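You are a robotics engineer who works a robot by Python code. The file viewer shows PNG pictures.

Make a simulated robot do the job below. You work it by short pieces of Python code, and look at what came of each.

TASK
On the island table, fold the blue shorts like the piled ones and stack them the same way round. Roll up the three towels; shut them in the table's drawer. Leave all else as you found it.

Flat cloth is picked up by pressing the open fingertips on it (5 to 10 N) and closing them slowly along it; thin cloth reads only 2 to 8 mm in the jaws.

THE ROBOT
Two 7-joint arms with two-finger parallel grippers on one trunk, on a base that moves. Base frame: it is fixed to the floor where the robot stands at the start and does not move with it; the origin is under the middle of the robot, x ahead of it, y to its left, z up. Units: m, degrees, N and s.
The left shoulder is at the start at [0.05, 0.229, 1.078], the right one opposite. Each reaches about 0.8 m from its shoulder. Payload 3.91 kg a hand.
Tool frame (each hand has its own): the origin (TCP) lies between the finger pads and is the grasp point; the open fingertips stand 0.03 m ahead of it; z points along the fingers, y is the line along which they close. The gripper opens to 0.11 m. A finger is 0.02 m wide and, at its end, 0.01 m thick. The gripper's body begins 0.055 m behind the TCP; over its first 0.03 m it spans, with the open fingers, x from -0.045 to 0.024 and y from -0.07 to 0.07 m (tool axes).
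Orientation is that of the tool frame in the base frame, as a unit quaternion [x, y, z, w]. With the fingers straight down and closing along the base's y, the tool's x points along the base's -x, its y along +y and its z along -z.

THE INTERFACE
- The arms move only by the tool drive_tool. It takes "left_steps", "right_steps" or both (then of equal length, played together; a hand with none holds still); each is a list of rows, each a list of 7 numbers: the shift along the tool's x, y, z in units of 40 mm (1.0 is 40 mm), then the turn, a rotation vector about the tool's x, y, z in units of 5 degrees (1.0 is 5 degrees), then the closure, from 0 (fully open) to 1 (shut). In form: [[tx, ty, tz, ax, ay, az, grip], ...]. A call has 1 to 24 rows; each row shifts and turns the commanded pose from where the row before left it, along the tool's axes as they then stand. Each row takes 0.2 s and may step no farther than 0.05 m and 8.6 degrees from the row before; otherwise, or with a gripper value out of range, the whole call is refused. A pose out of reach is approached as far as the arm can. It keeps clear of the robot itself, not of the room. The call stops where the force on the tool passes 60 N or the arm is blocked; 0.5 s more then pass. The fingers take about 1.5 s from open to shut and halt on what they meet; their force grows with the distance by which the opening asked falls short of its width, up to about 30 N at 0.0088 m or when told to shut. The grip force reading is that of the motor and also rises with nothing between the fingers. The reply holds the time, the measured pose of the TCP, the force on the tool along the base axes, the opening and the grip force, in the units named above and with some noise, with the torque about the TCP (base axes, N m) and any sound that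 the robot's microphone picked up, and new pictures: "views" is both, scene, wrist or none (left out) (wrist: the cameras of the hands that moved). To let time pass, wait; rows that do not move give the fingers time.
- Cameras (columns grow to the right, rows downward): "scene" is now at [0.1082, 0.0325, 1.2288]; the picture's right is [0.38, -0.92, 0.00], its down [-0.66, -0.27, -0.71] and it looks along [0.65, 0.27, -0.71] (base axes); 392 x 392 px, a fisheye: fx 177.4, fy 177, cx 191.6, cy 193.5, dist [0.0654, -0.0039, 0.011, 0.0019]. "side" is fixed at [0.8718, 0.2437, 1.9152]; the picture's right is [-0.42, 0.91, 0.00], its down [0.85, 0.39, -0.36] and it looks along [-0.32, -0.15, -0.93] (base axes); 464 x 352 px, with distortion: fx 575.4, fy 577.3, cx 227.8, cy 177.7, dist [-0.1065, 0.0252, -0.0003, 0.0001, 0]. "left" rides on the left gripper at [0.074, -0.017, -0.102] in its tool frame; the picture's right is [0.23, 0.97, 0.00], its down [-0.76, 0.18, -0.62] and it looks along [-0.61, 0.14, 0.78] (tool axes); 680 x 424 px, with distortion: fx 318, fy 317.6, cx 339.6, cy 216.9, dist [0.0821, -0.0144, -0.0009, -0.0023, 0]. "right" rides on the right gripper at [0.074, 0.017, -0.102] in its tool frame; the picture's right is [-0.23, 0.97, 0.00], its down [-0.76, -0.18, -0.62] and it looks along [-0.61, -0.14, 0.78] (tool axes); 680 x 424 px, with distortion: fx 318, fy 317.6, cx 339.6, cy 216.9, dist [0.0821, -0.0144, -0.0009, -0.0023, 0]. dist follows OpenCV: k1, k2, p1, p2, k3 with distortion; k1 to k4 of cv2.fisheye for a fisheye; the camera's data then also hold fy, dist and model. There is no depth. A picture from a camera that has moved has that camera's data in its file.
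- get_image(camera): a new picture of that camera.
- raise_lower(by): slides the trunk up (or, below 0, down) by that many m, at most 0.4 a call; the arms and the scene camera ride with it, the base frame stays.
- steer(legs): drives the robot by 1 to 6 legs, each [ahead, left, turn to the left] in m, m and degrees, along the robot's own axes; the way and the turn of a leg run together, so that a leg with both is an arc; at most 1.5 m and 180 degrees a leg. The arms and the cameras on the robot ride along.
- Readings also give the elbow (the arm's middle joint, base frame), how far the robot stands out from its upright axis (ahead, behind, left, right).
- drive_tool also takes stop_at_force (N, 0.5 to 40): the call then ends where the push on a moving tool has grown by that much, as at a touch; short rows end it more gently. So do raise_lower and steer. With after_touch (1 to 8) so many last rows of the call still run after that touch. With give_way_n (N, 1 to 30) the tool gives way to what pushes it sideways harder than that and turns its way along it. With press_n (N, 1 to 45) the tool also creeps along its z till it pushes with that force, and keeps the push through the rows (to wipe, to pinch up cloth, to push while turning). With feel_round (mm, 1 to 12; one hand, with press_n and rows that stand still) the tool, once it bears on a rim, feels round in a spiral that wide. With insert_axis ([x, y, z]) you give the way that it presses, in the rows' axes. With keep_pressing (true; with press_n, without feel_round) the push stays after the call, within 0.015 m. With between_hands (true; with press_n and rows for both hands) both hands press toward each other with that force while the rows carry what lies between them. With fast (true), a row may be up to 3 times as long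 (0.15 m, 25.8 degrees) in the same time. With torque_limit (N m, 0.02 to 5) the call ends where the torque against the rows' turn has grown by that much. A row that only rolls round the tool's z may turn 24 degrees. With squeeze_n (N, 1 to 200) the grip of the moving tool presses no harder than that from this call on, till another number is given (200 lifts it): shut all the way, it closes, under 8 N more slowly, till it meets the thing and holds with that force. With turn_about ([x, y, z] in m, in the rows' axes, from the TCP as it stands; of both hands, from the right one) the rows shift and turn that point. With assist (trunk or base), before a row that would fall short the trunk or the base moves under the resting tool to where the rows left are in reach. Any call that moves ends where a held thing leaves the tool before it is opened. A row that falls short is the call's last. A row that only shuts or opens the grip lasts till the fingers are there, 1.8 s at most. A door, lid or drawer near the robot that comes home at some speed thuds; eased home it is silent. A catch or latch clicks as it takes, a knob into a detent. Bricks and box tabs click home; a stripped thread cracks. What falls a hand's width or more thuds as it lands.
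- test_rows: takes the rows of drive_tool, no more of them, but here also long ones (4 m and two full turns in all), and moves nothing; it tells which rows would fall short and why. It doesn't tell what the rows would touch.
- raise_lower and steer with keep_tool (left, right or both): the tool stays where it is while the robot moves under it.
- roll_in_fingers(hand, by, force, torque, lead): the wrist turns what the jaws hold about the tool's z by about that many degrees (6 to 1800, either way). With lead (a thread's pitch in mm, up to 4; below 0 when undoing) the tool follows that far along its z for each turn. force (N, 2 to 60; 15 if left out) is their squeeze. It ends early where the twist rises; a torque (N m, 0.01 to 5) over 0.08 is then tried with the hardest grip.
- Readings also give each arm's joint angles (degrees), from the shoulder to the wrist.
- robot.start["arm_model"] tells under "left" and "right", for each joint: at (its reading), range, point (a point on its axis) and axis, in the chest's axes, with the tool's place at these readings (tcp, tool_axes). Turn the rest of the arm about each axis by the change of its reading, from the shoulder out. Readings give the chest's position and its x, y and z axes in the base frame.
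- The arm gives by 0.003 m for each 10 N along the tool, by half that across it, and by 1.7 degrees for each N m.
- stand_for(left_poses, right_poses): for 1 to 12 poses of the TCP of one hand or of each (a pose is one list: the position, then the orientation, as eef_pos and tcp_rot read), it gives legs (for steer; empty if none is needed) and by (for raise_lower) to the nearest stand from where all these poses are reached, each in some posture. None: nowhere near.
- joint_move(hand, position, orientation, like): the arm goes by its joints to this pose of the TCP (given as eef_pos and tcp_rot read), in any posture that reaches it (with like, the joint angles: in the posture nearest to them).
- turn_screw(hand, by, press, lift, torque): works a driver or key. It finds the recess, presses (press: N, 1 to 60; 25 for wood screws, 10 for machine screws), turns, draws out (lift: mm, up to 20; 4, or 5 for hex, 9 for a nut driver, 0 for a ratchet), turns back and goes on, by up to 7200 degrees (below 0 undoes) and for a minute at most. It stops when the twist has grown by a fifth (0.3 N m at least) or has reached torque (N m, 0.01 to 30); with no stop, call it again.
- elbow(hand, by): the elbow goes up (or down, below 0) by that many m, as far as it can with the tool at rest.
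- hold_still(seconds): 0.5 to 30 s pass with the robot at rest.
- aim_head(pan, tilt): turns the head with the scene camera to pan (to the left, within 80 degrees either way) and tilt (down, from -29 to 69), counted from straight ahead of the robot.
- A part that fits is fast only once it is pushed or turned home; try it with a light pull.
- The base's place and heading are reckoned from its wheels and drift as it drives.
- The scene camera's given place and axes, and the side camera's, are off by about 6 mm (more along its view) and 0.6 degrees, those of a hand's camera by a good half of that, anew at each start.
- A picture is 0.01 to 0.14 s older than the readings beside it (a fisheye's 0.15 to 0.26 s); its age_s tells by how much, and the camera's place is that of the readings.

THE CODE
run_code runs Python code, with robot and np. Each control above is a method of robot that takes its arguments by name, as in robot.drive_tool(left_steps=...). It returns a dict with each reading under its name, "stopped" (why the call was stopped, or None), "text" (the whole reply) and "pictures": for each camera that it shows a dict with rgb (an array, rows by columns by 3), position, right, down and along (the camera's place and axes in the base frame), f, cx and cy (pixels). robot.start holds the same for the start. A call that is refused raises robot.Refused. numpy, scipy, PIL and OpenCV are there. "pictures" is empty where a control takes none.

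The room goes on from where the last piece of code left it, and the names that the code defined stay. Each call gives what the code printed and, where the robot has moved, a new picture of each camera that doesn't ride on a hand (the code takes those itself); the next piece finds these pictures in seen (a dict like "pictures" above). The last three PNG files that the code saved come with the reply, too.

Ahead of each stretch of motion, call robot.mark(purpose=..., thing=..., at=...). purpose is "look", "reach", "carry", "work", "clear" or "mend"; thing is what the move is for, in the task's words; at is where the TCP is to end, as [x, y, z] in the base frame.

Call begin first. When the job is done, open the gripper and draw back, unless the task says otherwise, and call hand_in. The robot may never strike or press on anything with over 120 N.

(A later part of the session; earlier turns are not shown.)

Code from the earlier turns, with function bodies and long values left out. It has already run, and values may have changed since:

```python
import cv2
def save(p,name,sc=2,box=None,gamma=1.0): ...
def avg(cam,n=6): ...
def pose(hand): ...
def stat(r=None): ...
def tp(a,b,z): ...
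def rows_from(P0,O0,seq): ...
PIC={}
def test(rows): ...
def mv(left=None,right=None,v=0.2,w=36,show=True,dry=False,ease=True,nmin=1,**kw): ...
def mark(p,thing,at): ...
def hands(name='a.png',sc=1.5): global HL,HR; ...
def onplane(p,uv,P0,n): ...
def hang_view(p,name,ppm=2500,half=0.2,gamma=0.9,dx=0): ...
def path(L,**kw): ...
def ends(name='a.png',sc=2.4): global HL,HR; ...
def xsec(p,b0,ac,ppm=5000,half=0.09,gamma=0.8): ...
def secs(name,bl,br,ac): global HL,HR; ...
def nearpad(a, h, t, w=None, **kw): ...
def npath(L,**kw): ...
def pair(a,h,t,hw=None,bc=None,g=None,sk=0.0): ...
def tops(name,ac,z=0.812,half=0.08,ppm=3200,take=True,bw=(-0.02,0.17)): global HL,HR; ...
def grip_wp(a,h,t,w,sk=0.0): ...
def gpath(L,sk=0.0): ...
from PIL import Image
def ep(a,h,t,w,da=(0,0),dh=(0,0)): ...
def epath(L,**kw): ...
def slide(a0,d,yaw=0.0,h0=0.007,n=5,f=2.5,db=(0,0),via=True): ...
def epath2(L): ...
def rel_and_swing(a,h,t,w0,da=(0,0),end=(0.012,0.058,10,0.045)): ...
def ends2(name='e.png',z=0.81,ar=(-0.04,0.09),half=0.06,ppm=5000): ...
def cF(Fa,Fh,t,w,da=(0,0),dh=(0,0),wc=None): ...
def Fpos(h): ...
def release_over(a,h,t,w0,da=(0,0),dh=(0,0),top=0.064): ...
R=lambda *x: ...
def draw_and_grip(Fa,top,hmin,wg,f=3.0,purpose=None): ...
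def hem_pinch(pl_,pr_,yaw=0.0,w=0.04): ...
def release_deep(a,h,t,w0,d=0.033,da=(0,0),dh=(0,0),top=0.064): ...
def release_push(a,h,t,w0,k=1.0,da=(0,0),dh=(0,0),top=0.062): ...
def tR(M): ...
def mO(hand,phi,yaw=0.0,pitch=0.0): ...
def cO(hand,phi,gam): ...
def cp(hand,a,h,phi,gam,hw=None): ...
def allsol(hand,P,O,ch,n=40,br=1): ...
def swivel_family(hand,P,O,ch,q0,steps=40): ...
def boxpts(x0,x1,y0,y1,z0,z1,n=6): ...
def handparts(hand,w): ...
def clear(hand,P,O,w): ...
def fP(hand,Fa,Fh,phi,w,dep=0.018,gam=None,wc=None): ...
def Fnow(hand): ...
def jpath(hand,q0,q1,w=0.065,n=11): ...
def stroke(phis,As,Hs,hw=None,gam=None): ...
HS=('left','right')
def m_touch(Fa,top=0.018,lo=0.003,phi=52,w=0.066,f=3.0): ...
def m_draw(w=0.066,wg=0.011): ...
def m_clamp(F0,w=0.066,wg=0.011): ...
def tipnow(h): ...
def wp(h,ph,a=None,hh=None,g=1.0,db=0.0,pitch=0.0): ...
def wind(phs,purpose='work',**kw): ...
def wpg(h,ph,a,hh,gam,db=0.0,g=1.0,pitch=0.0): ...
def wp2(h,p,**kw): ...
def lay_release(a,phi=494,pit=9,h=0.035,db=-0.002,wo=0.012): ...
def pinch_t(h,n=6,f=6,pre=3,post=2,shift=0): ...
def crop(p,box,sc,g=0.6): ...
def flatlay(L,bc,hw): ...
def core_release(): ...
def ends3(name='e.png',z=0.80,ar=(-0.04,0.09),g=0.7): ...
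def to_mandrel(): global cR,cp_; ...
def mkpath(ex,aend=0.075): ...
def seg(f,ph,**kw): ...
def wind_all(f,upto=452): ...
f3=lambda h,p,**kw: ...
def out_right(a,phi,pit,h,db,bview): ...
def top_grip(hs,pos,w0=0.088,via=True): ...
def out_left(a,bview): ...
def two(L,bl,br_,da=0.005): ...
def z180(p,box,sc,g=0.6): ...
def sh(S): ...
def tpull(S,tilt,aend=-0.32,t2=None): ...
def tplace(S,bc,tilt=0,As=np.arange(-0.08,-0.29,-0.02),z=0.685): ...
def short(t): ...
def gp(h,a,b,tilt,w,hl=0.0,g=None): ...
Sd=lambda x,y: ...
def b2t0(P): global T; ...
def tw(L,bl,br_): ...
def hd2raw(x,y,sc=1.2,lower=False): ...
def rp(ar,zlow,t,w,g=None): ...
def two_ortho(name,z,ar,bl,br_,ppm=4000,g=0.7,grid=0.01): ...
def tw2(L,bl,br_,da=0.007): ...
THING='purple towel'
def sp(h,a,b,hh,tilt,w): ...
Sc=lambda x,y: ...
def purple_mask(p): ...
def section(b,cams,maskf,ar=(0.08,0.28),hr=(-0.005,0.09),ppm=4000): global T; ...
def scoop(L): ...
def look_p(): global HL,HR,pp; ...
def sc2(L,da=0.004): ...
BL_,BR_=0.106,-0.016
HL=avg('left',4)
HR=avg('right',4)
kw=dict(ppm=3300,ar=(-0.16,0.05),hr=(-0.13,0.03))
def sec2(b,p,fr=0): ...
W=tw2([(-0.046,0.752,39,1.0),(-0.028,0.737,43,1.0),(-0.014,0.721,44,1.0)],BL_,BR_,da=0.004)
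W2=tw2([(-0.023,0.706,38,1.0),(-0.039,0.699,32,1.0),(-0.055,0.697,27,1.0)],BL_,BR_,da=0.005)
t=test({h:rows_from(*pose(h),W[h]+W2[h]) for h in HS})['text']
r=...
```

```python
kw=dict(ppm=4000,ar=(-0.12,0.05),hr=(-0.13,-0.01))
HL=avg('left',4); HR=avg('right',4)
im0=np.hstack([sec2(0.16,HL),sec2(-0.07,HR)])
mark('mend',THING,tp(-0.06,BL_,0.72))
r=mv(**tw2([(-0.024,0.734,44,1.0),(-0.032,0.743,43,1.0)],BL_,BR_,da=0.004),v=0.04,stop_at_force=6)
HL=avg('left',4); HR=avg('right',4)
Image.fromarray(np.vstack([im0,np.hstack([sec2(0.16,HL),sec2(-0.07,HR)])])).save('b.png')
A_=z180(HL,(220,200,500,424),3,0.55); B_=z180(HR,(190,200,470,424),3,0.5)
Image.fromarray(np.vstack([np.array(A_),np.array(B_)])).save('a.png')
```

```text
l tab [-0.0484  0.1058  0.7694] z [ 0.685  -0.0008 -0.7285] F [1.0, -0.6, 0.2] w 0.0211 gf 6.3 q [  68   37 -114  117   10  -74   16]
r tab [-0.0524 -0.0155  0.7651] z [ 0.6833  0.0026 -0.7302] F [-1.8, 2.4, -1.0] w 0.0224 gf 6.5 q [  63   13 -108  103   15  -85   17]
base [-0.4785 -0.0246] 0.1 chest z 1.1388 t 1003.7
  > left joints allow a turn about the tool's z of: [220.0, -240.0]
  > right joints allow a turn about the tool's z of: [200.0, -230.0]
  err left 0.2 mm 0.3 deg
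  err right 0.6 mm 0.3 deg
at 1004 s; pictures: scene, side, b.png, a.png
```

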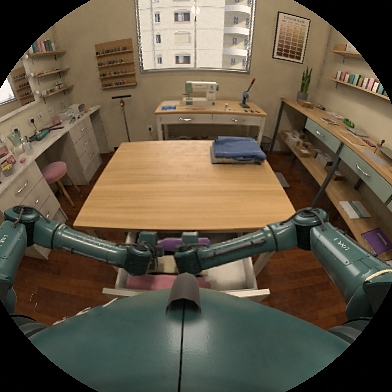

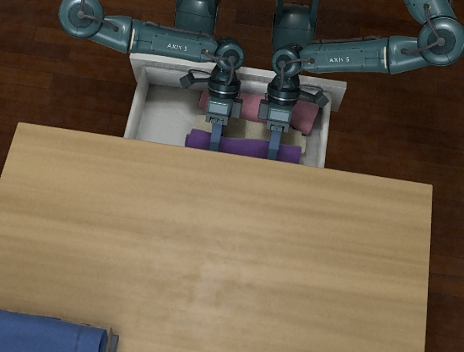

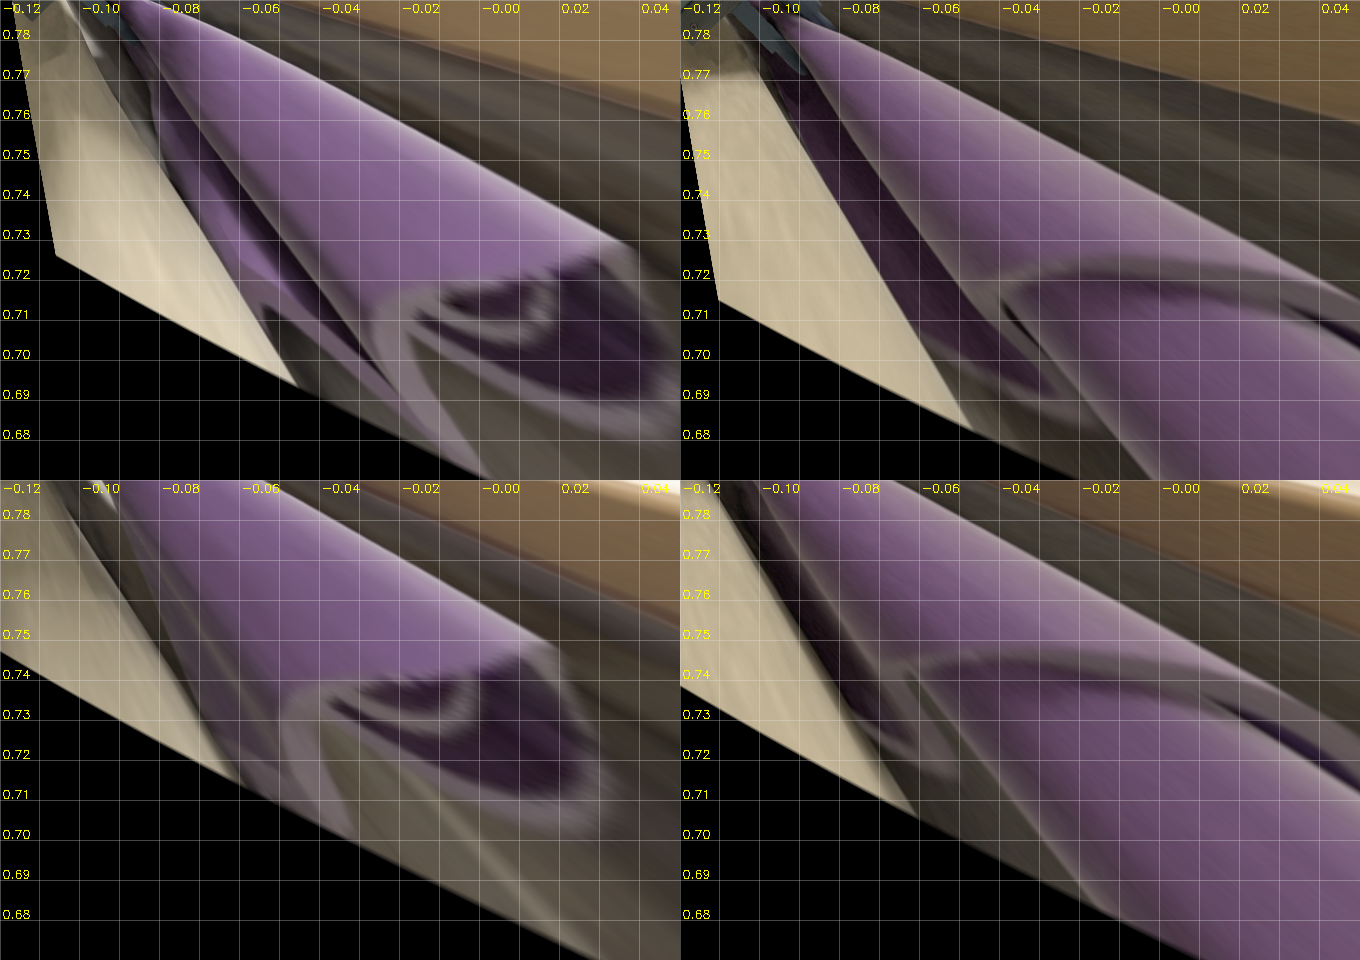

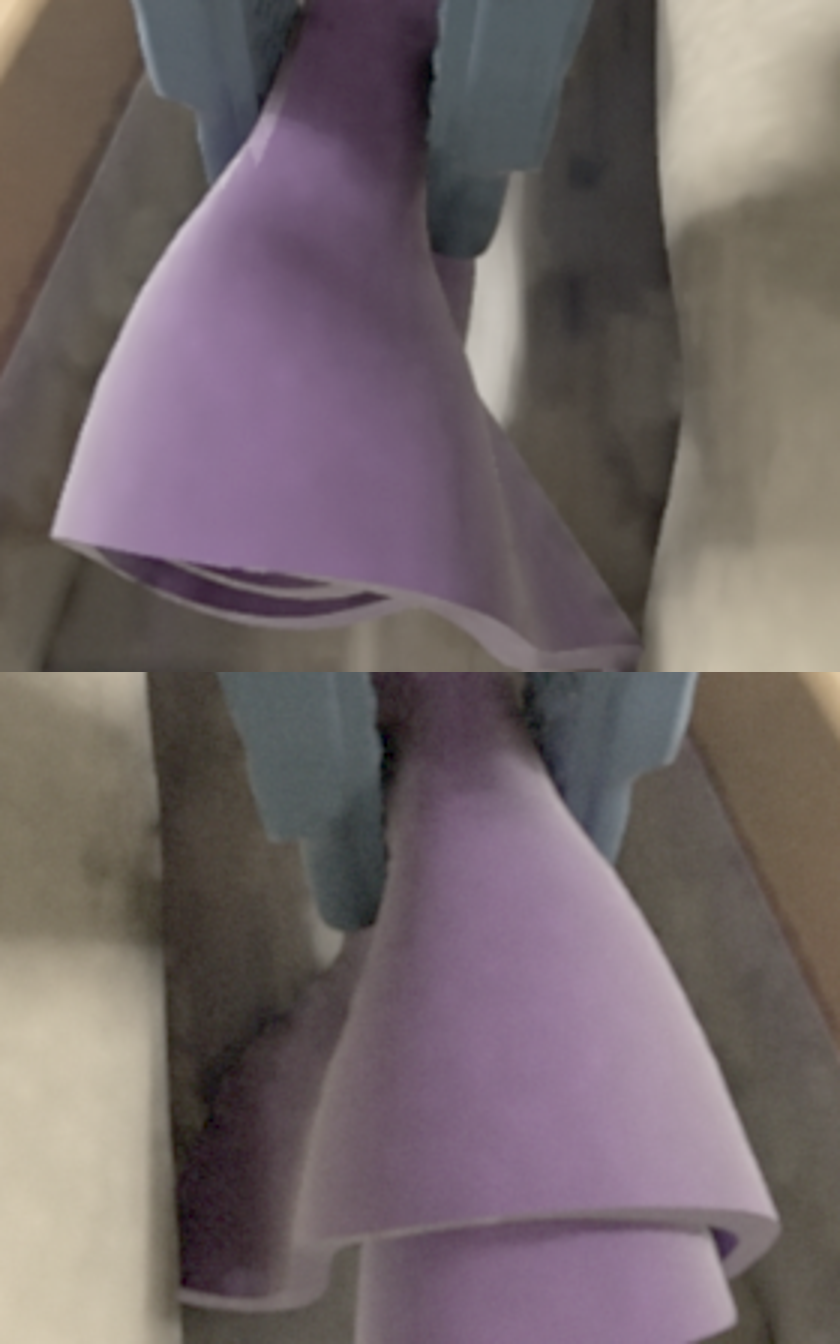

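```python
W=tw2([(-0.026,0.722,40,1.0),(-0.03,0.706,33,1.0),(-0.048,0.702,25,1.0),(-0.072,0.702,16,1.0)],BL_,BR_,da=0.006)
r=mv(**W,dry=True,v=0.05)
if 'every row' in r['text']:
    r=mv(**W,v=0.05)
    hands('a.png',1.2)
    pp=avg('side',5); save(pp,'d.png',4,(130,30,380,190),gamma=0.7)
    ps=avg('scene',6); save(ps,'c.png',8,(100,210,270,300),gamma=0.6)
```

```text
8 rows: every row is in reach
l tab [-0.0746  0.1062  0.736 ] z [ 0.2737 -0.0026 -0.9618] F [1.1, -0.5, 0.9] w 0.0211 gf 6.8 q [  72   35 -112  109   46  -65   -1]
r tab [-0.08   -0.0165  0.7312] z [ 0.2748 -0.0032 -0.9615] F [0.0, 1.2, 0.0] w 0.0224 gf 5.7 q [  62   14 -101   96   44  -77    2]
base [-0.4785 -0.0246] 0.1 chest z 1.1387 t 1005.7
  > left joints allow a turn about the tool's z of: [190.0, -240.0]
  > right joints allow a turn about the tool's z of: [220.0, -200.0]
  err left 0.8 mm 0.4 deg
  err right 0.6 mm 0.2 deg
at 1006 s; pictures: scene, side, a.png, d.png, c.png
```

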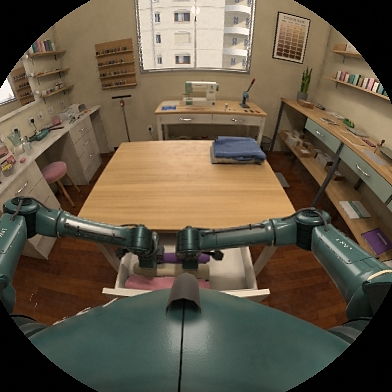

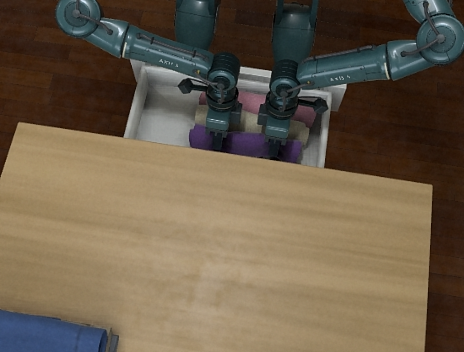

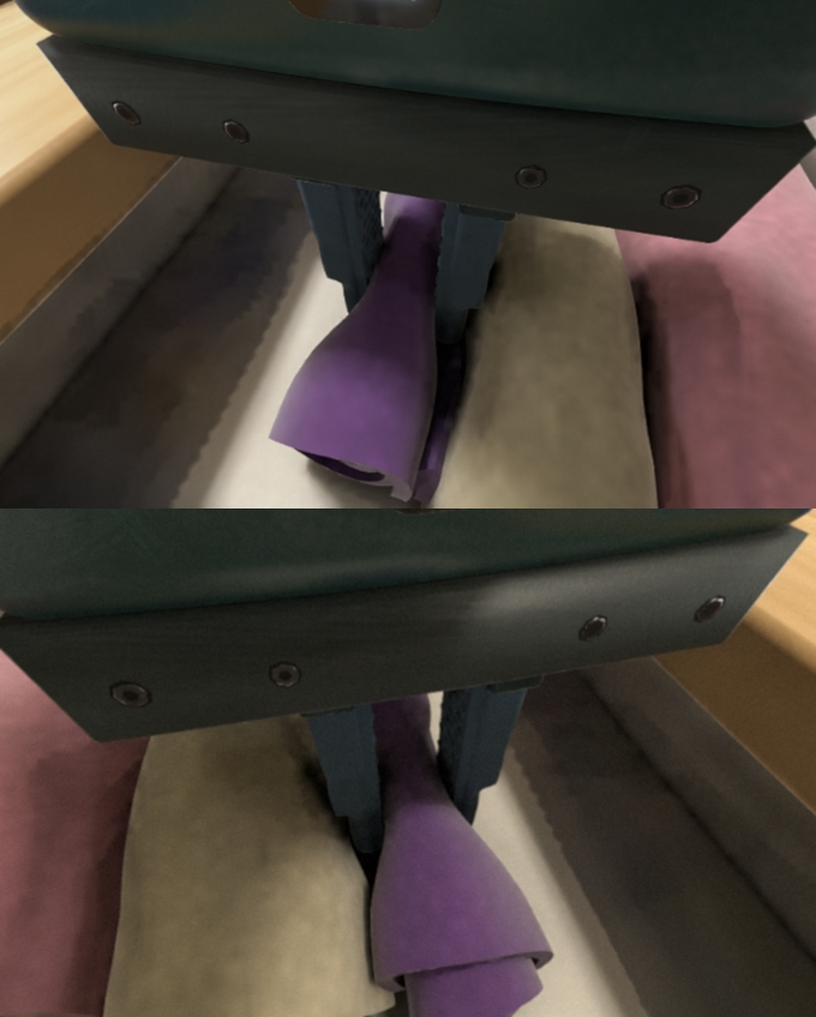

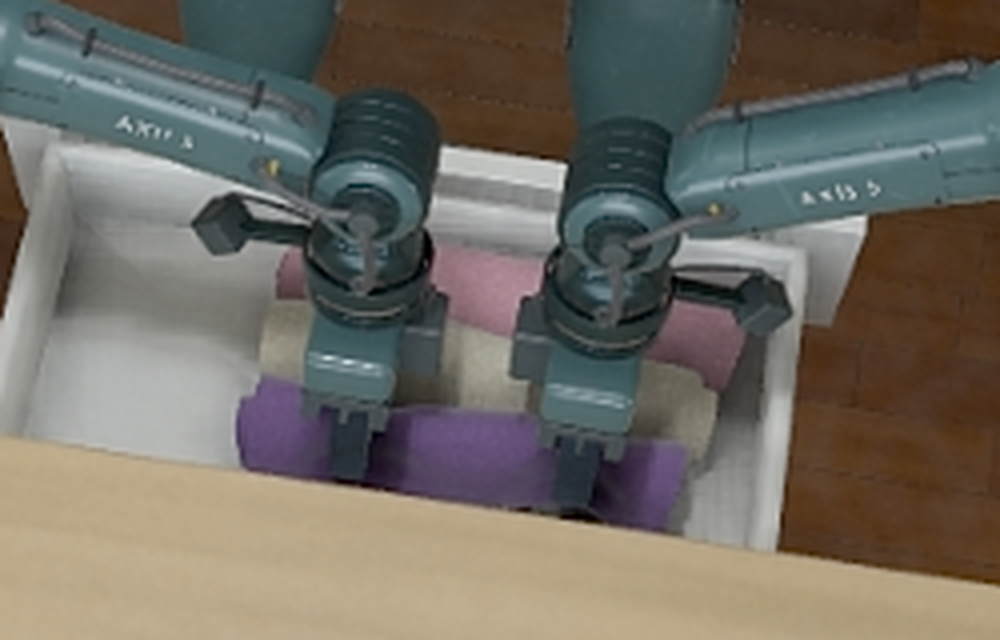

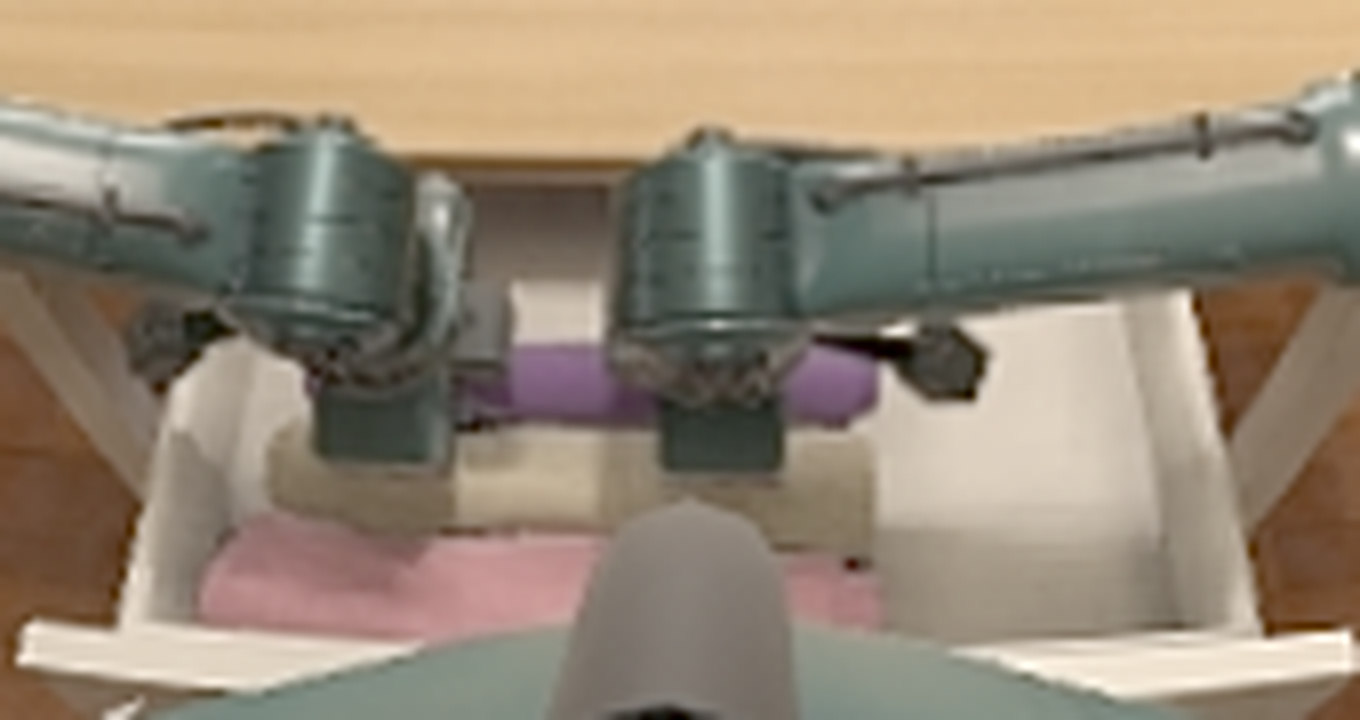

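```python
W=tw2([(-0.052,0.712,26,1.0),(-0.038,0.728,36,1.0),(-0.033,0.744,42,1.0)],BL_,BR_,da=0.004)
r=mv(**W,v=0.05)
HL=avg('left',4); HR=avg('right',4)
kw=dict(ppm=4000,ar=(-0.12,0.05),hr=(-0.13,-0.01))
Image.fromarray(np.hstack([sec2(0.16,HL),sec2(-0.07,HR)])).save('b.png')
A_=z180(HL,(220,200,560,424),3,0.55); B_=z180(HR,(130,200,470,424),3,0.5)
Image.fromarray(np.vstack([np.array(A_),np.array(B_)])).save('a.png')
ps=avg('scene',6); save(ps,'c.png',8,(100,210,270,300),gamma=0.6)
```

```text
l tab [-0.0483  0.1057  0.7705] z [ 0.6646  0.0071 -0.7472] F [1.2, -0.9, 0.3] w 0.0211 gf 5.5 q [  69   37 -114  117   12  -74   16]
r tab [-0.0531 -0.0157  0.7665] z [ 0.6668 -0.0011 -0.7452] F [-2.0, 2.1, -0.7] w 0.0224 gf 5.5 q [  63   13 -107  103   17  -85   16]
base [-0.4785 -0.0246] 0.1 chest z 1.1386 t 1007.3
  > left joints allow a turn about the tool's z of: [220.0, -240.0]
  > right joints allow a turn about the tool's z of: [200.0, -230.0]
  err left 0.9 mm 0.5 deg
  err right 0.3 mm 0.2 deg
at 1008 s; pictures: scene, side, b.png, a.png, c.png
```

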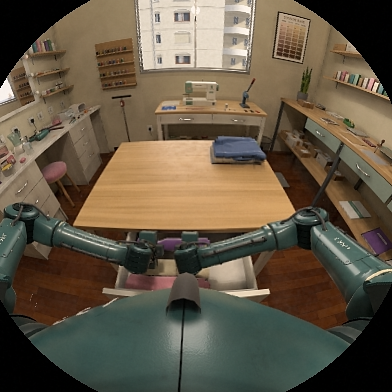

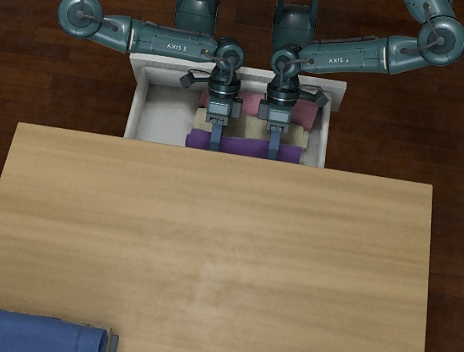

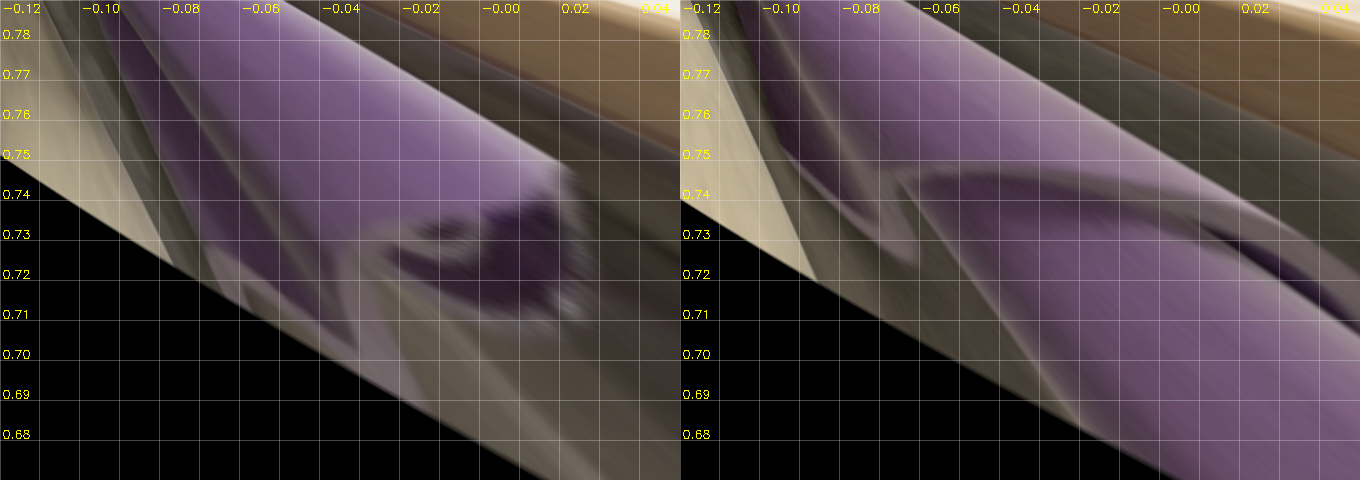

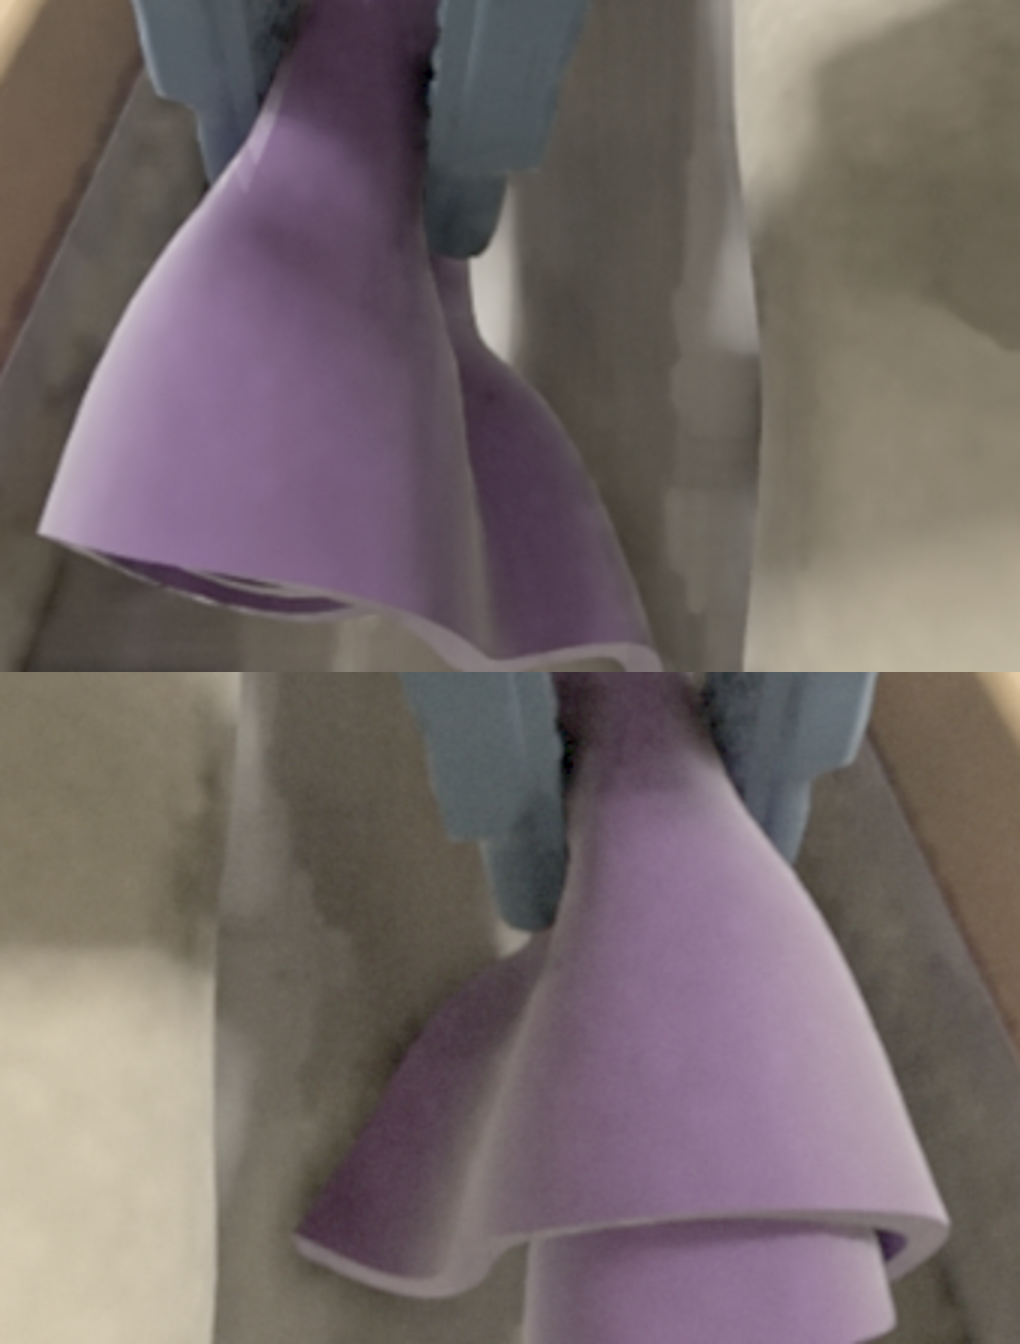

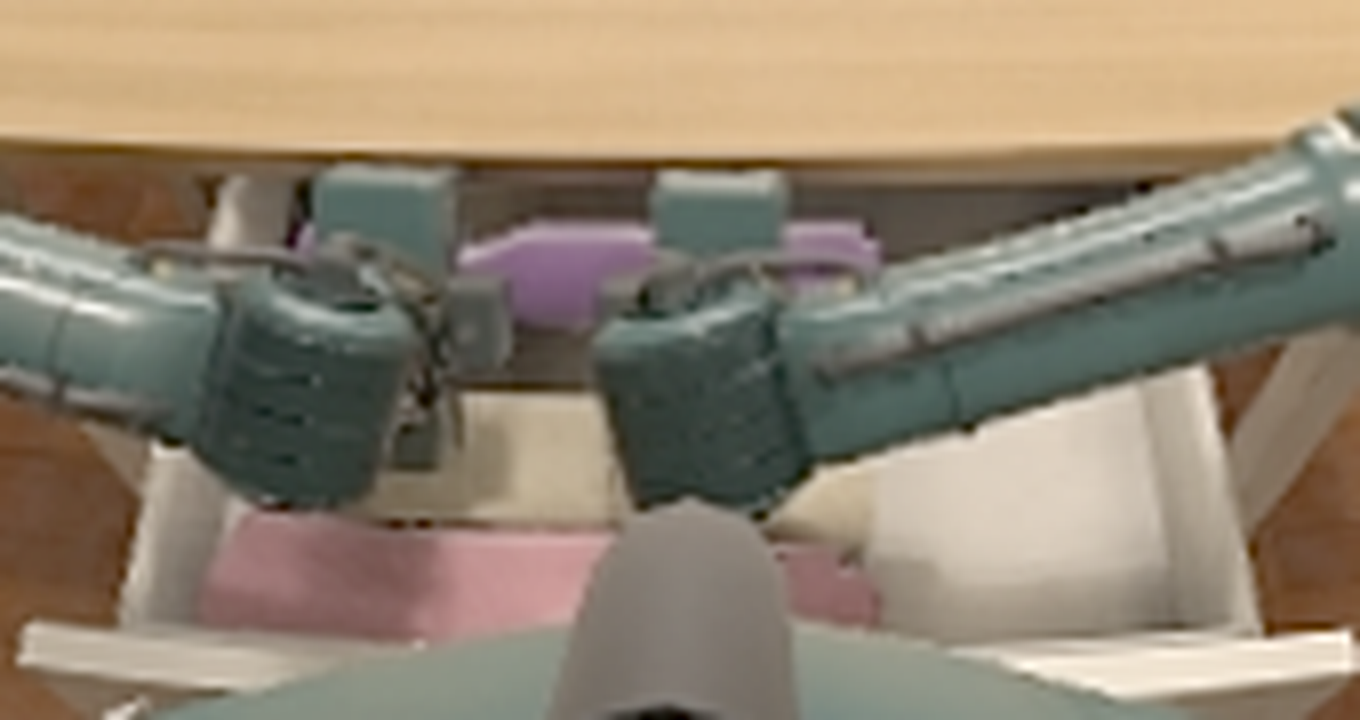

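```python
W=tw2([(-0.046,0.759,33,1.0),(-0.058,0.77,23,1.0)],BL_,BR_,da=0.005)
r=mv(**W,v=0.05)
HL=avg('left',4); HR=avg('right',4)
kw=dict(ppm=4000,ar=(-0.14,0.03),hr=(-0.13,0.0))
Image.fromarray(np.hstack([sec2(0.16,HL),sec2(-0.07,HR)])).save('b.png')
A_=z180(HL,(220,200,560,424),3,0.55); B_=z180(HR,(130,200,470,424),3,0.5)
Image.fromarray(np.vstack([np.array(A_),np.array(B_)])).save('a.png')
ps=avg('scene',6); save(ps,'c.png',8,(100,210,270,300),gamma=0.6)
```

```text
l tab [-0.0649  0.106   0.8022] z [ 0.3957 -0.002  -0.9184] F [0.7, -0.5, 0.2] w 0.0211 gf 6.2 q [  78   39 -110  119   43  -71    3]
r tab [-0.0697 -0.0157  0.7974] z [ 0.3919  0.0012 -0.92  ] F [-1.0, 1.0, -0.9] w 0.0224 gf 6.0 q [ 67  15 -98 105  42 -85   6]
base [-0.4785 -0.0246] 0.1 chest z 1.1383 t 1009.4
  > left joints allow a turn about the tool's z of: [200.0, -240.0]
  > right joints allow a turn about the tool's z of: [220.0, -210.0]
  err left 0.2 mm 0.4 deg
  err right 0.4 mm 0.1 deg
at 1010 s; pictures: scene, side, b.png, a.png, c.png
```

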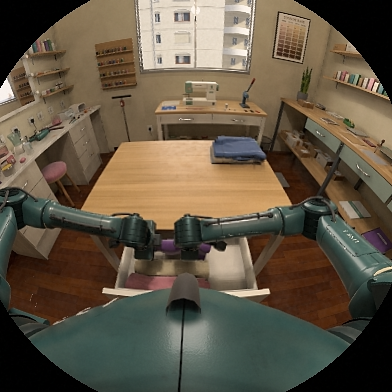

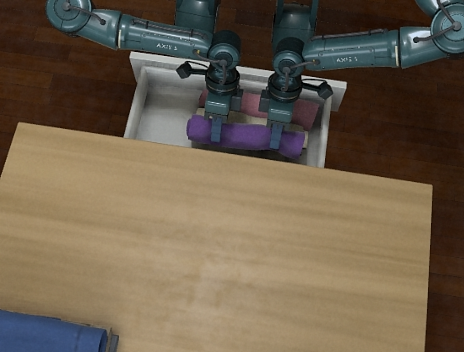

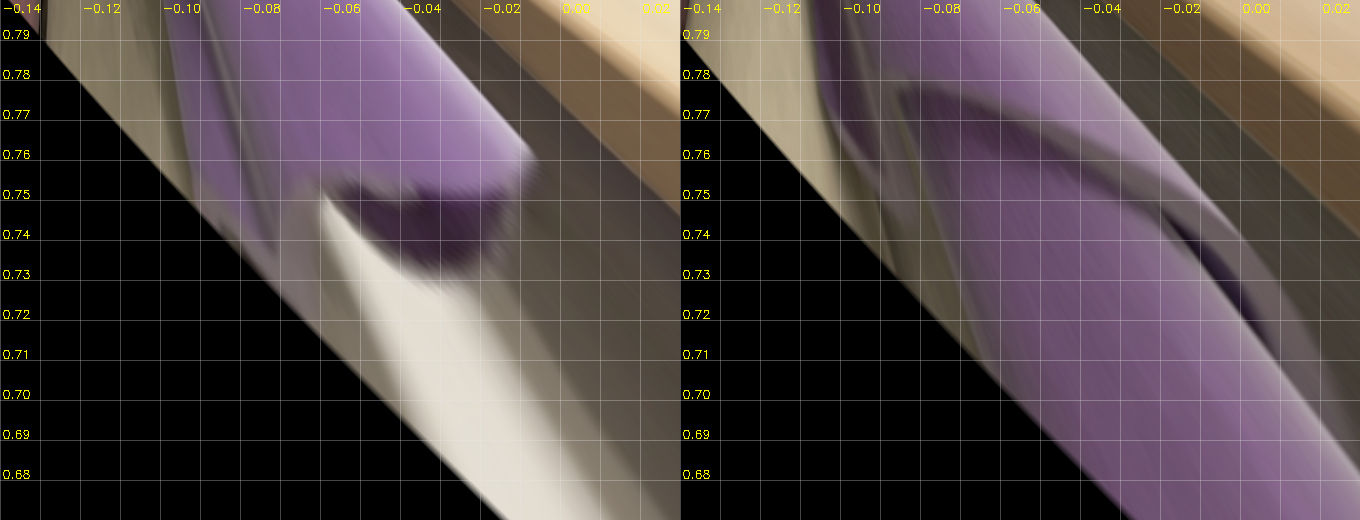

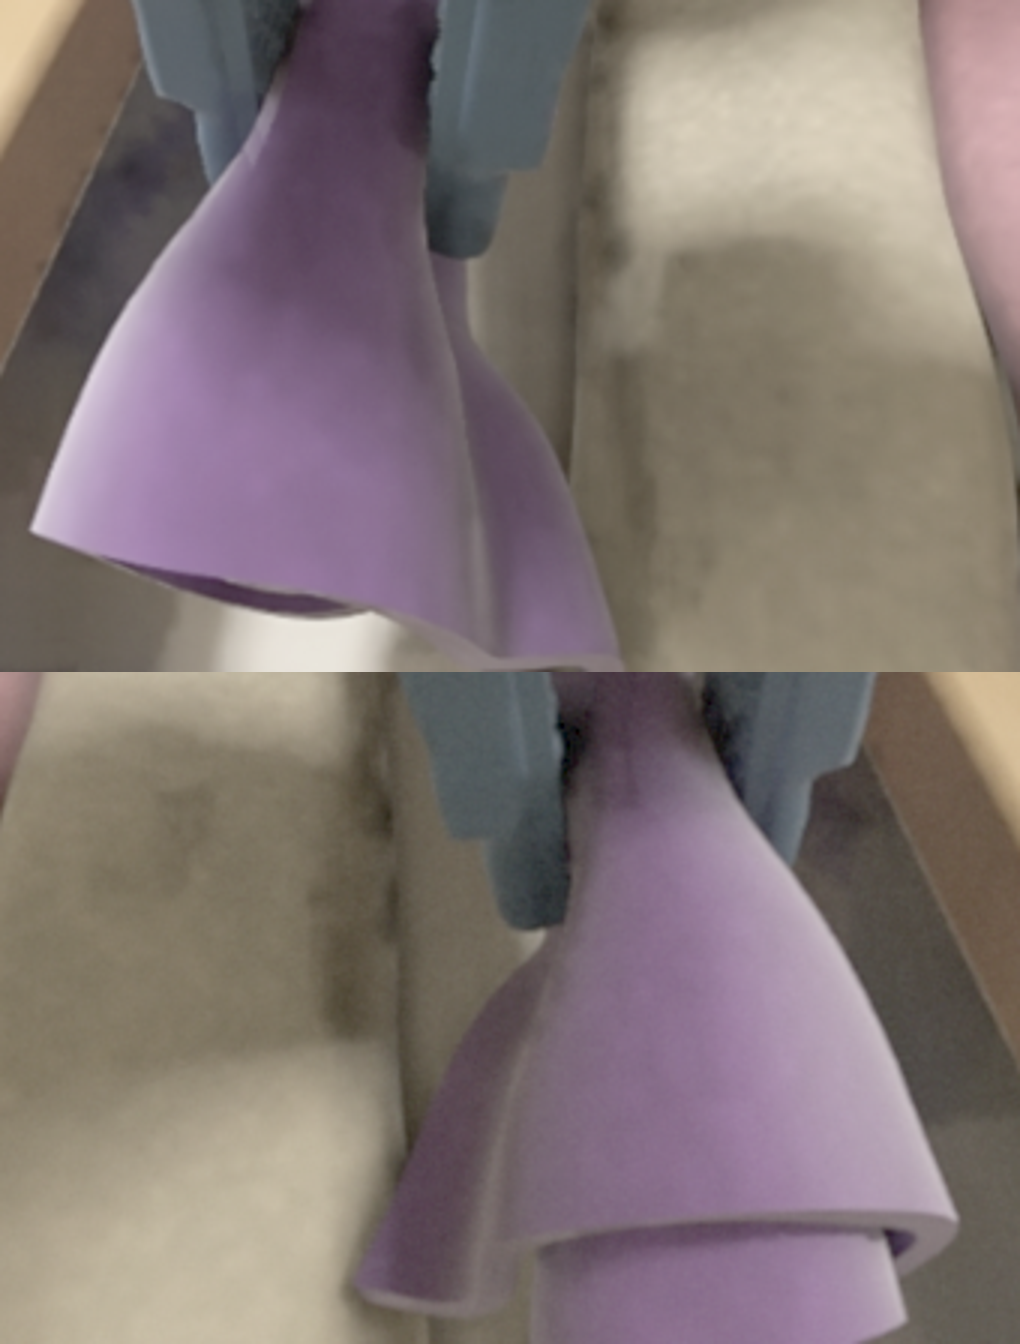

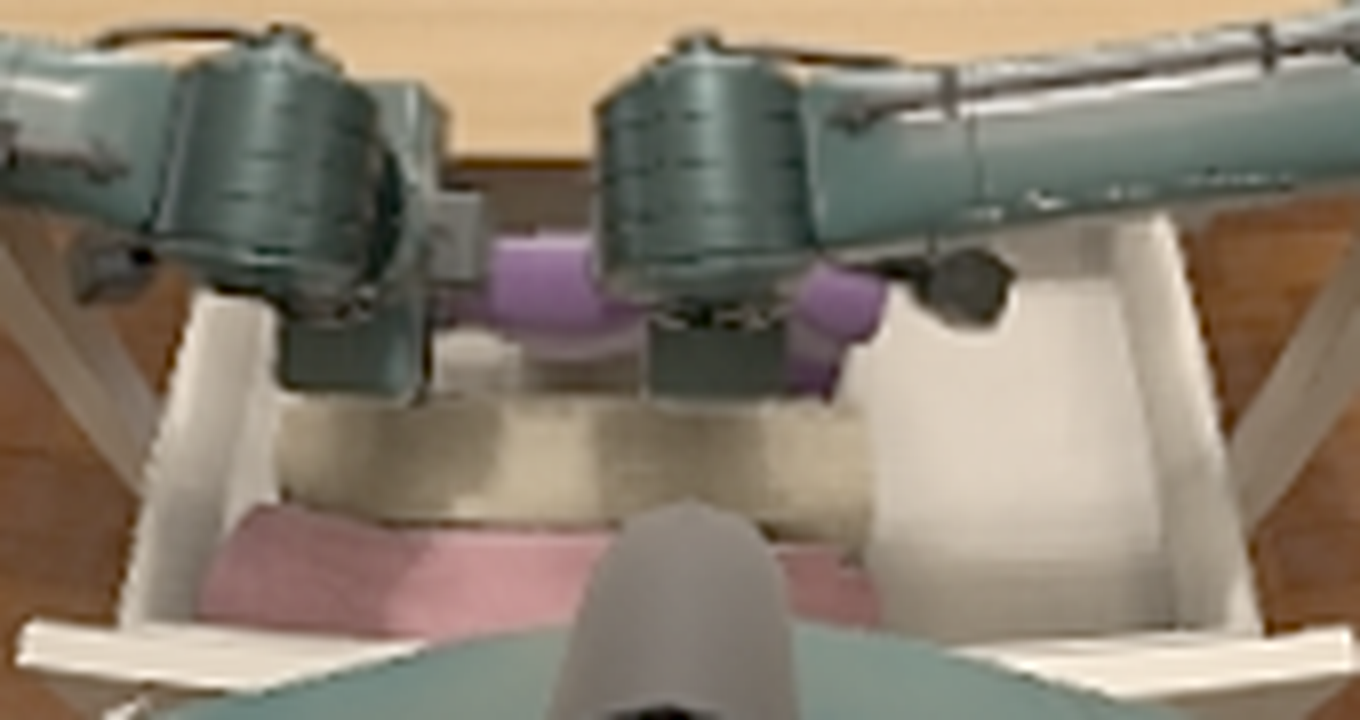

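```python
r=mv(**tw2([(-0.08,0.764,20,1.0),(-0.112,0.766,16,1.0)],BL_,BR_,da=0.005),v=0.06,show=False); print(r['stopped'])
PIC['l1']=avg('left',2);PIC['r1']=avg('right',2)
r=mv(**tw2([(-0.108,0.80,15,1.0),(-0.075,0.80,18,1.0),(-0.056,0.78,22,1.0)],BL_,BR_,da=0.005),v=0.07)
HL=avg('left',4); HR=avg('right',4)
A_=z180(HL,(220,200,560,424),2,0.55); B_=z180(HR,(130,200,470,424),2,0.5)
C_=z180(PIC['l1'],(220,200,560,424),2,0.55); D_=z180(PIC['r1'],(130,200,470,424),2,0.5)
Image.fromarray(np.vstack([np.hstack([np.array(C_),np.array(D_)]),np.hstack([np.array(A_),np.array(B_)])])).save('a.png')
ps=avg('scene',6); save(ps,'c.png',8,(100,210,270,300),gamma=0.6)
```

```text
None
l tab [-0.0616  0.1063  0.8117] z [ 0.3782  0.0077 -0.9257] F [0.6, -0.5, -0.1] w 0.0208 gf 6.4 q [  80   38 -109  119   46  -72    2]
r tab [-0.0675 -0.0155  0.8071] z [ 0.3696  0.0027 -0.9292] F [-0.9, 1.2, -0.8] w 0.0214 gf 6.8 q [ 68  15 -96 105  44 -85   4]
base [-0.4785 -0.0246] 0.1 chest z 1.1385 t 1013.6
  > left joints allow a turn about the tool's z of: [200.0, -240.0]
  > right joints allow a turn about the tool's z of: [220.0, -210.0]
  err left 0.9 mm 0.5 deg
  err right 0.9 mm 0.4 deg
at 1014 s; pictures: scene, side, a.png, c.png
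```

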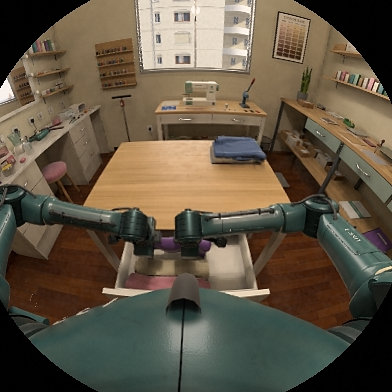

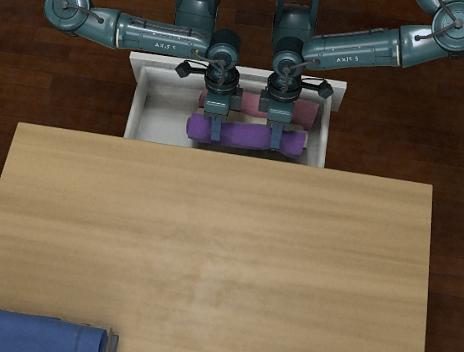

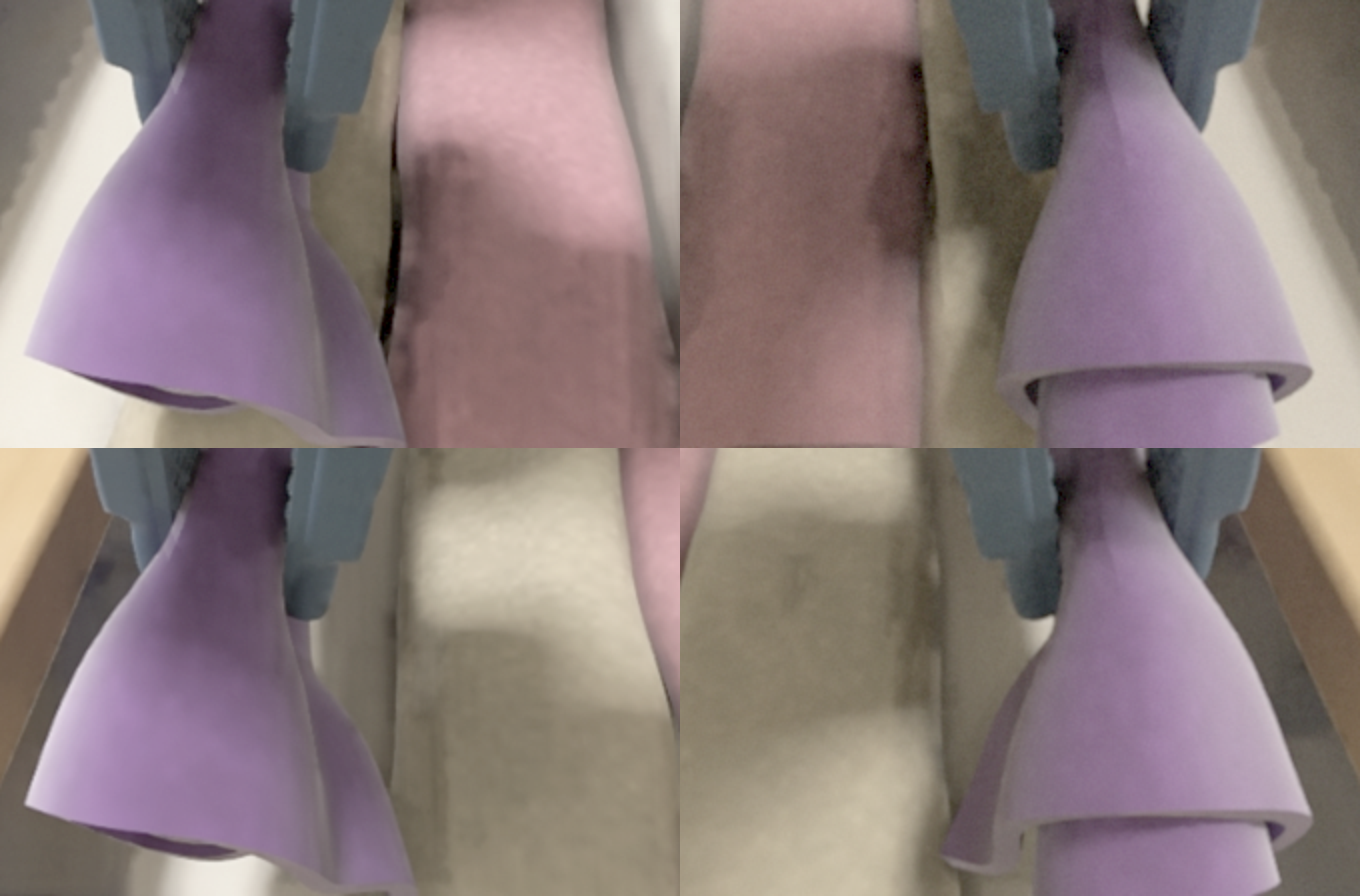

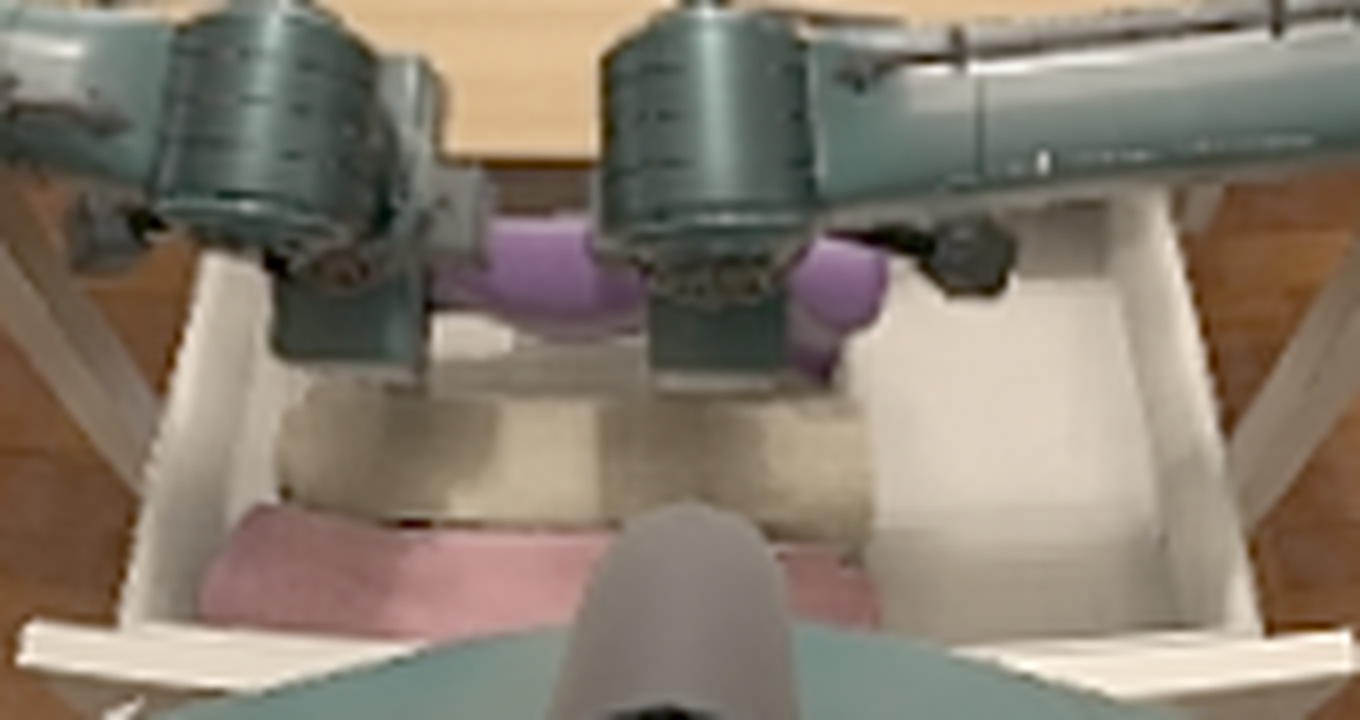

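```python
stat()
hands('a.png',1.3)
S=avg('side',2);C=avg('scene',2)
save(S['rgb'],'b.png',2.2);save(C['rgb'],'c.png',2.4)
```

```text
l tab [-0.0616  0.1063  0.8117] z [ 0.3782  0.0077 -0.9257] F [0.6, -0.5, -0.1] w 0.0208 gf 6.4 q [  80   38 -109  119   46  -72    2]
r tab [-0.0675 -0.0155  0.8071] z [ 0.3696  0.0027 -0.9292] F [-0.9, 1.2, -0.8] w 0.0214 gf 6.8 q [ 68  15 -96 105  44 -85   4]
base [-0.4785 -0.0246] 0.1 chest z 1.1385 t 1013.6
at 1014 s; pictures: a.png, b.png, c.png
```

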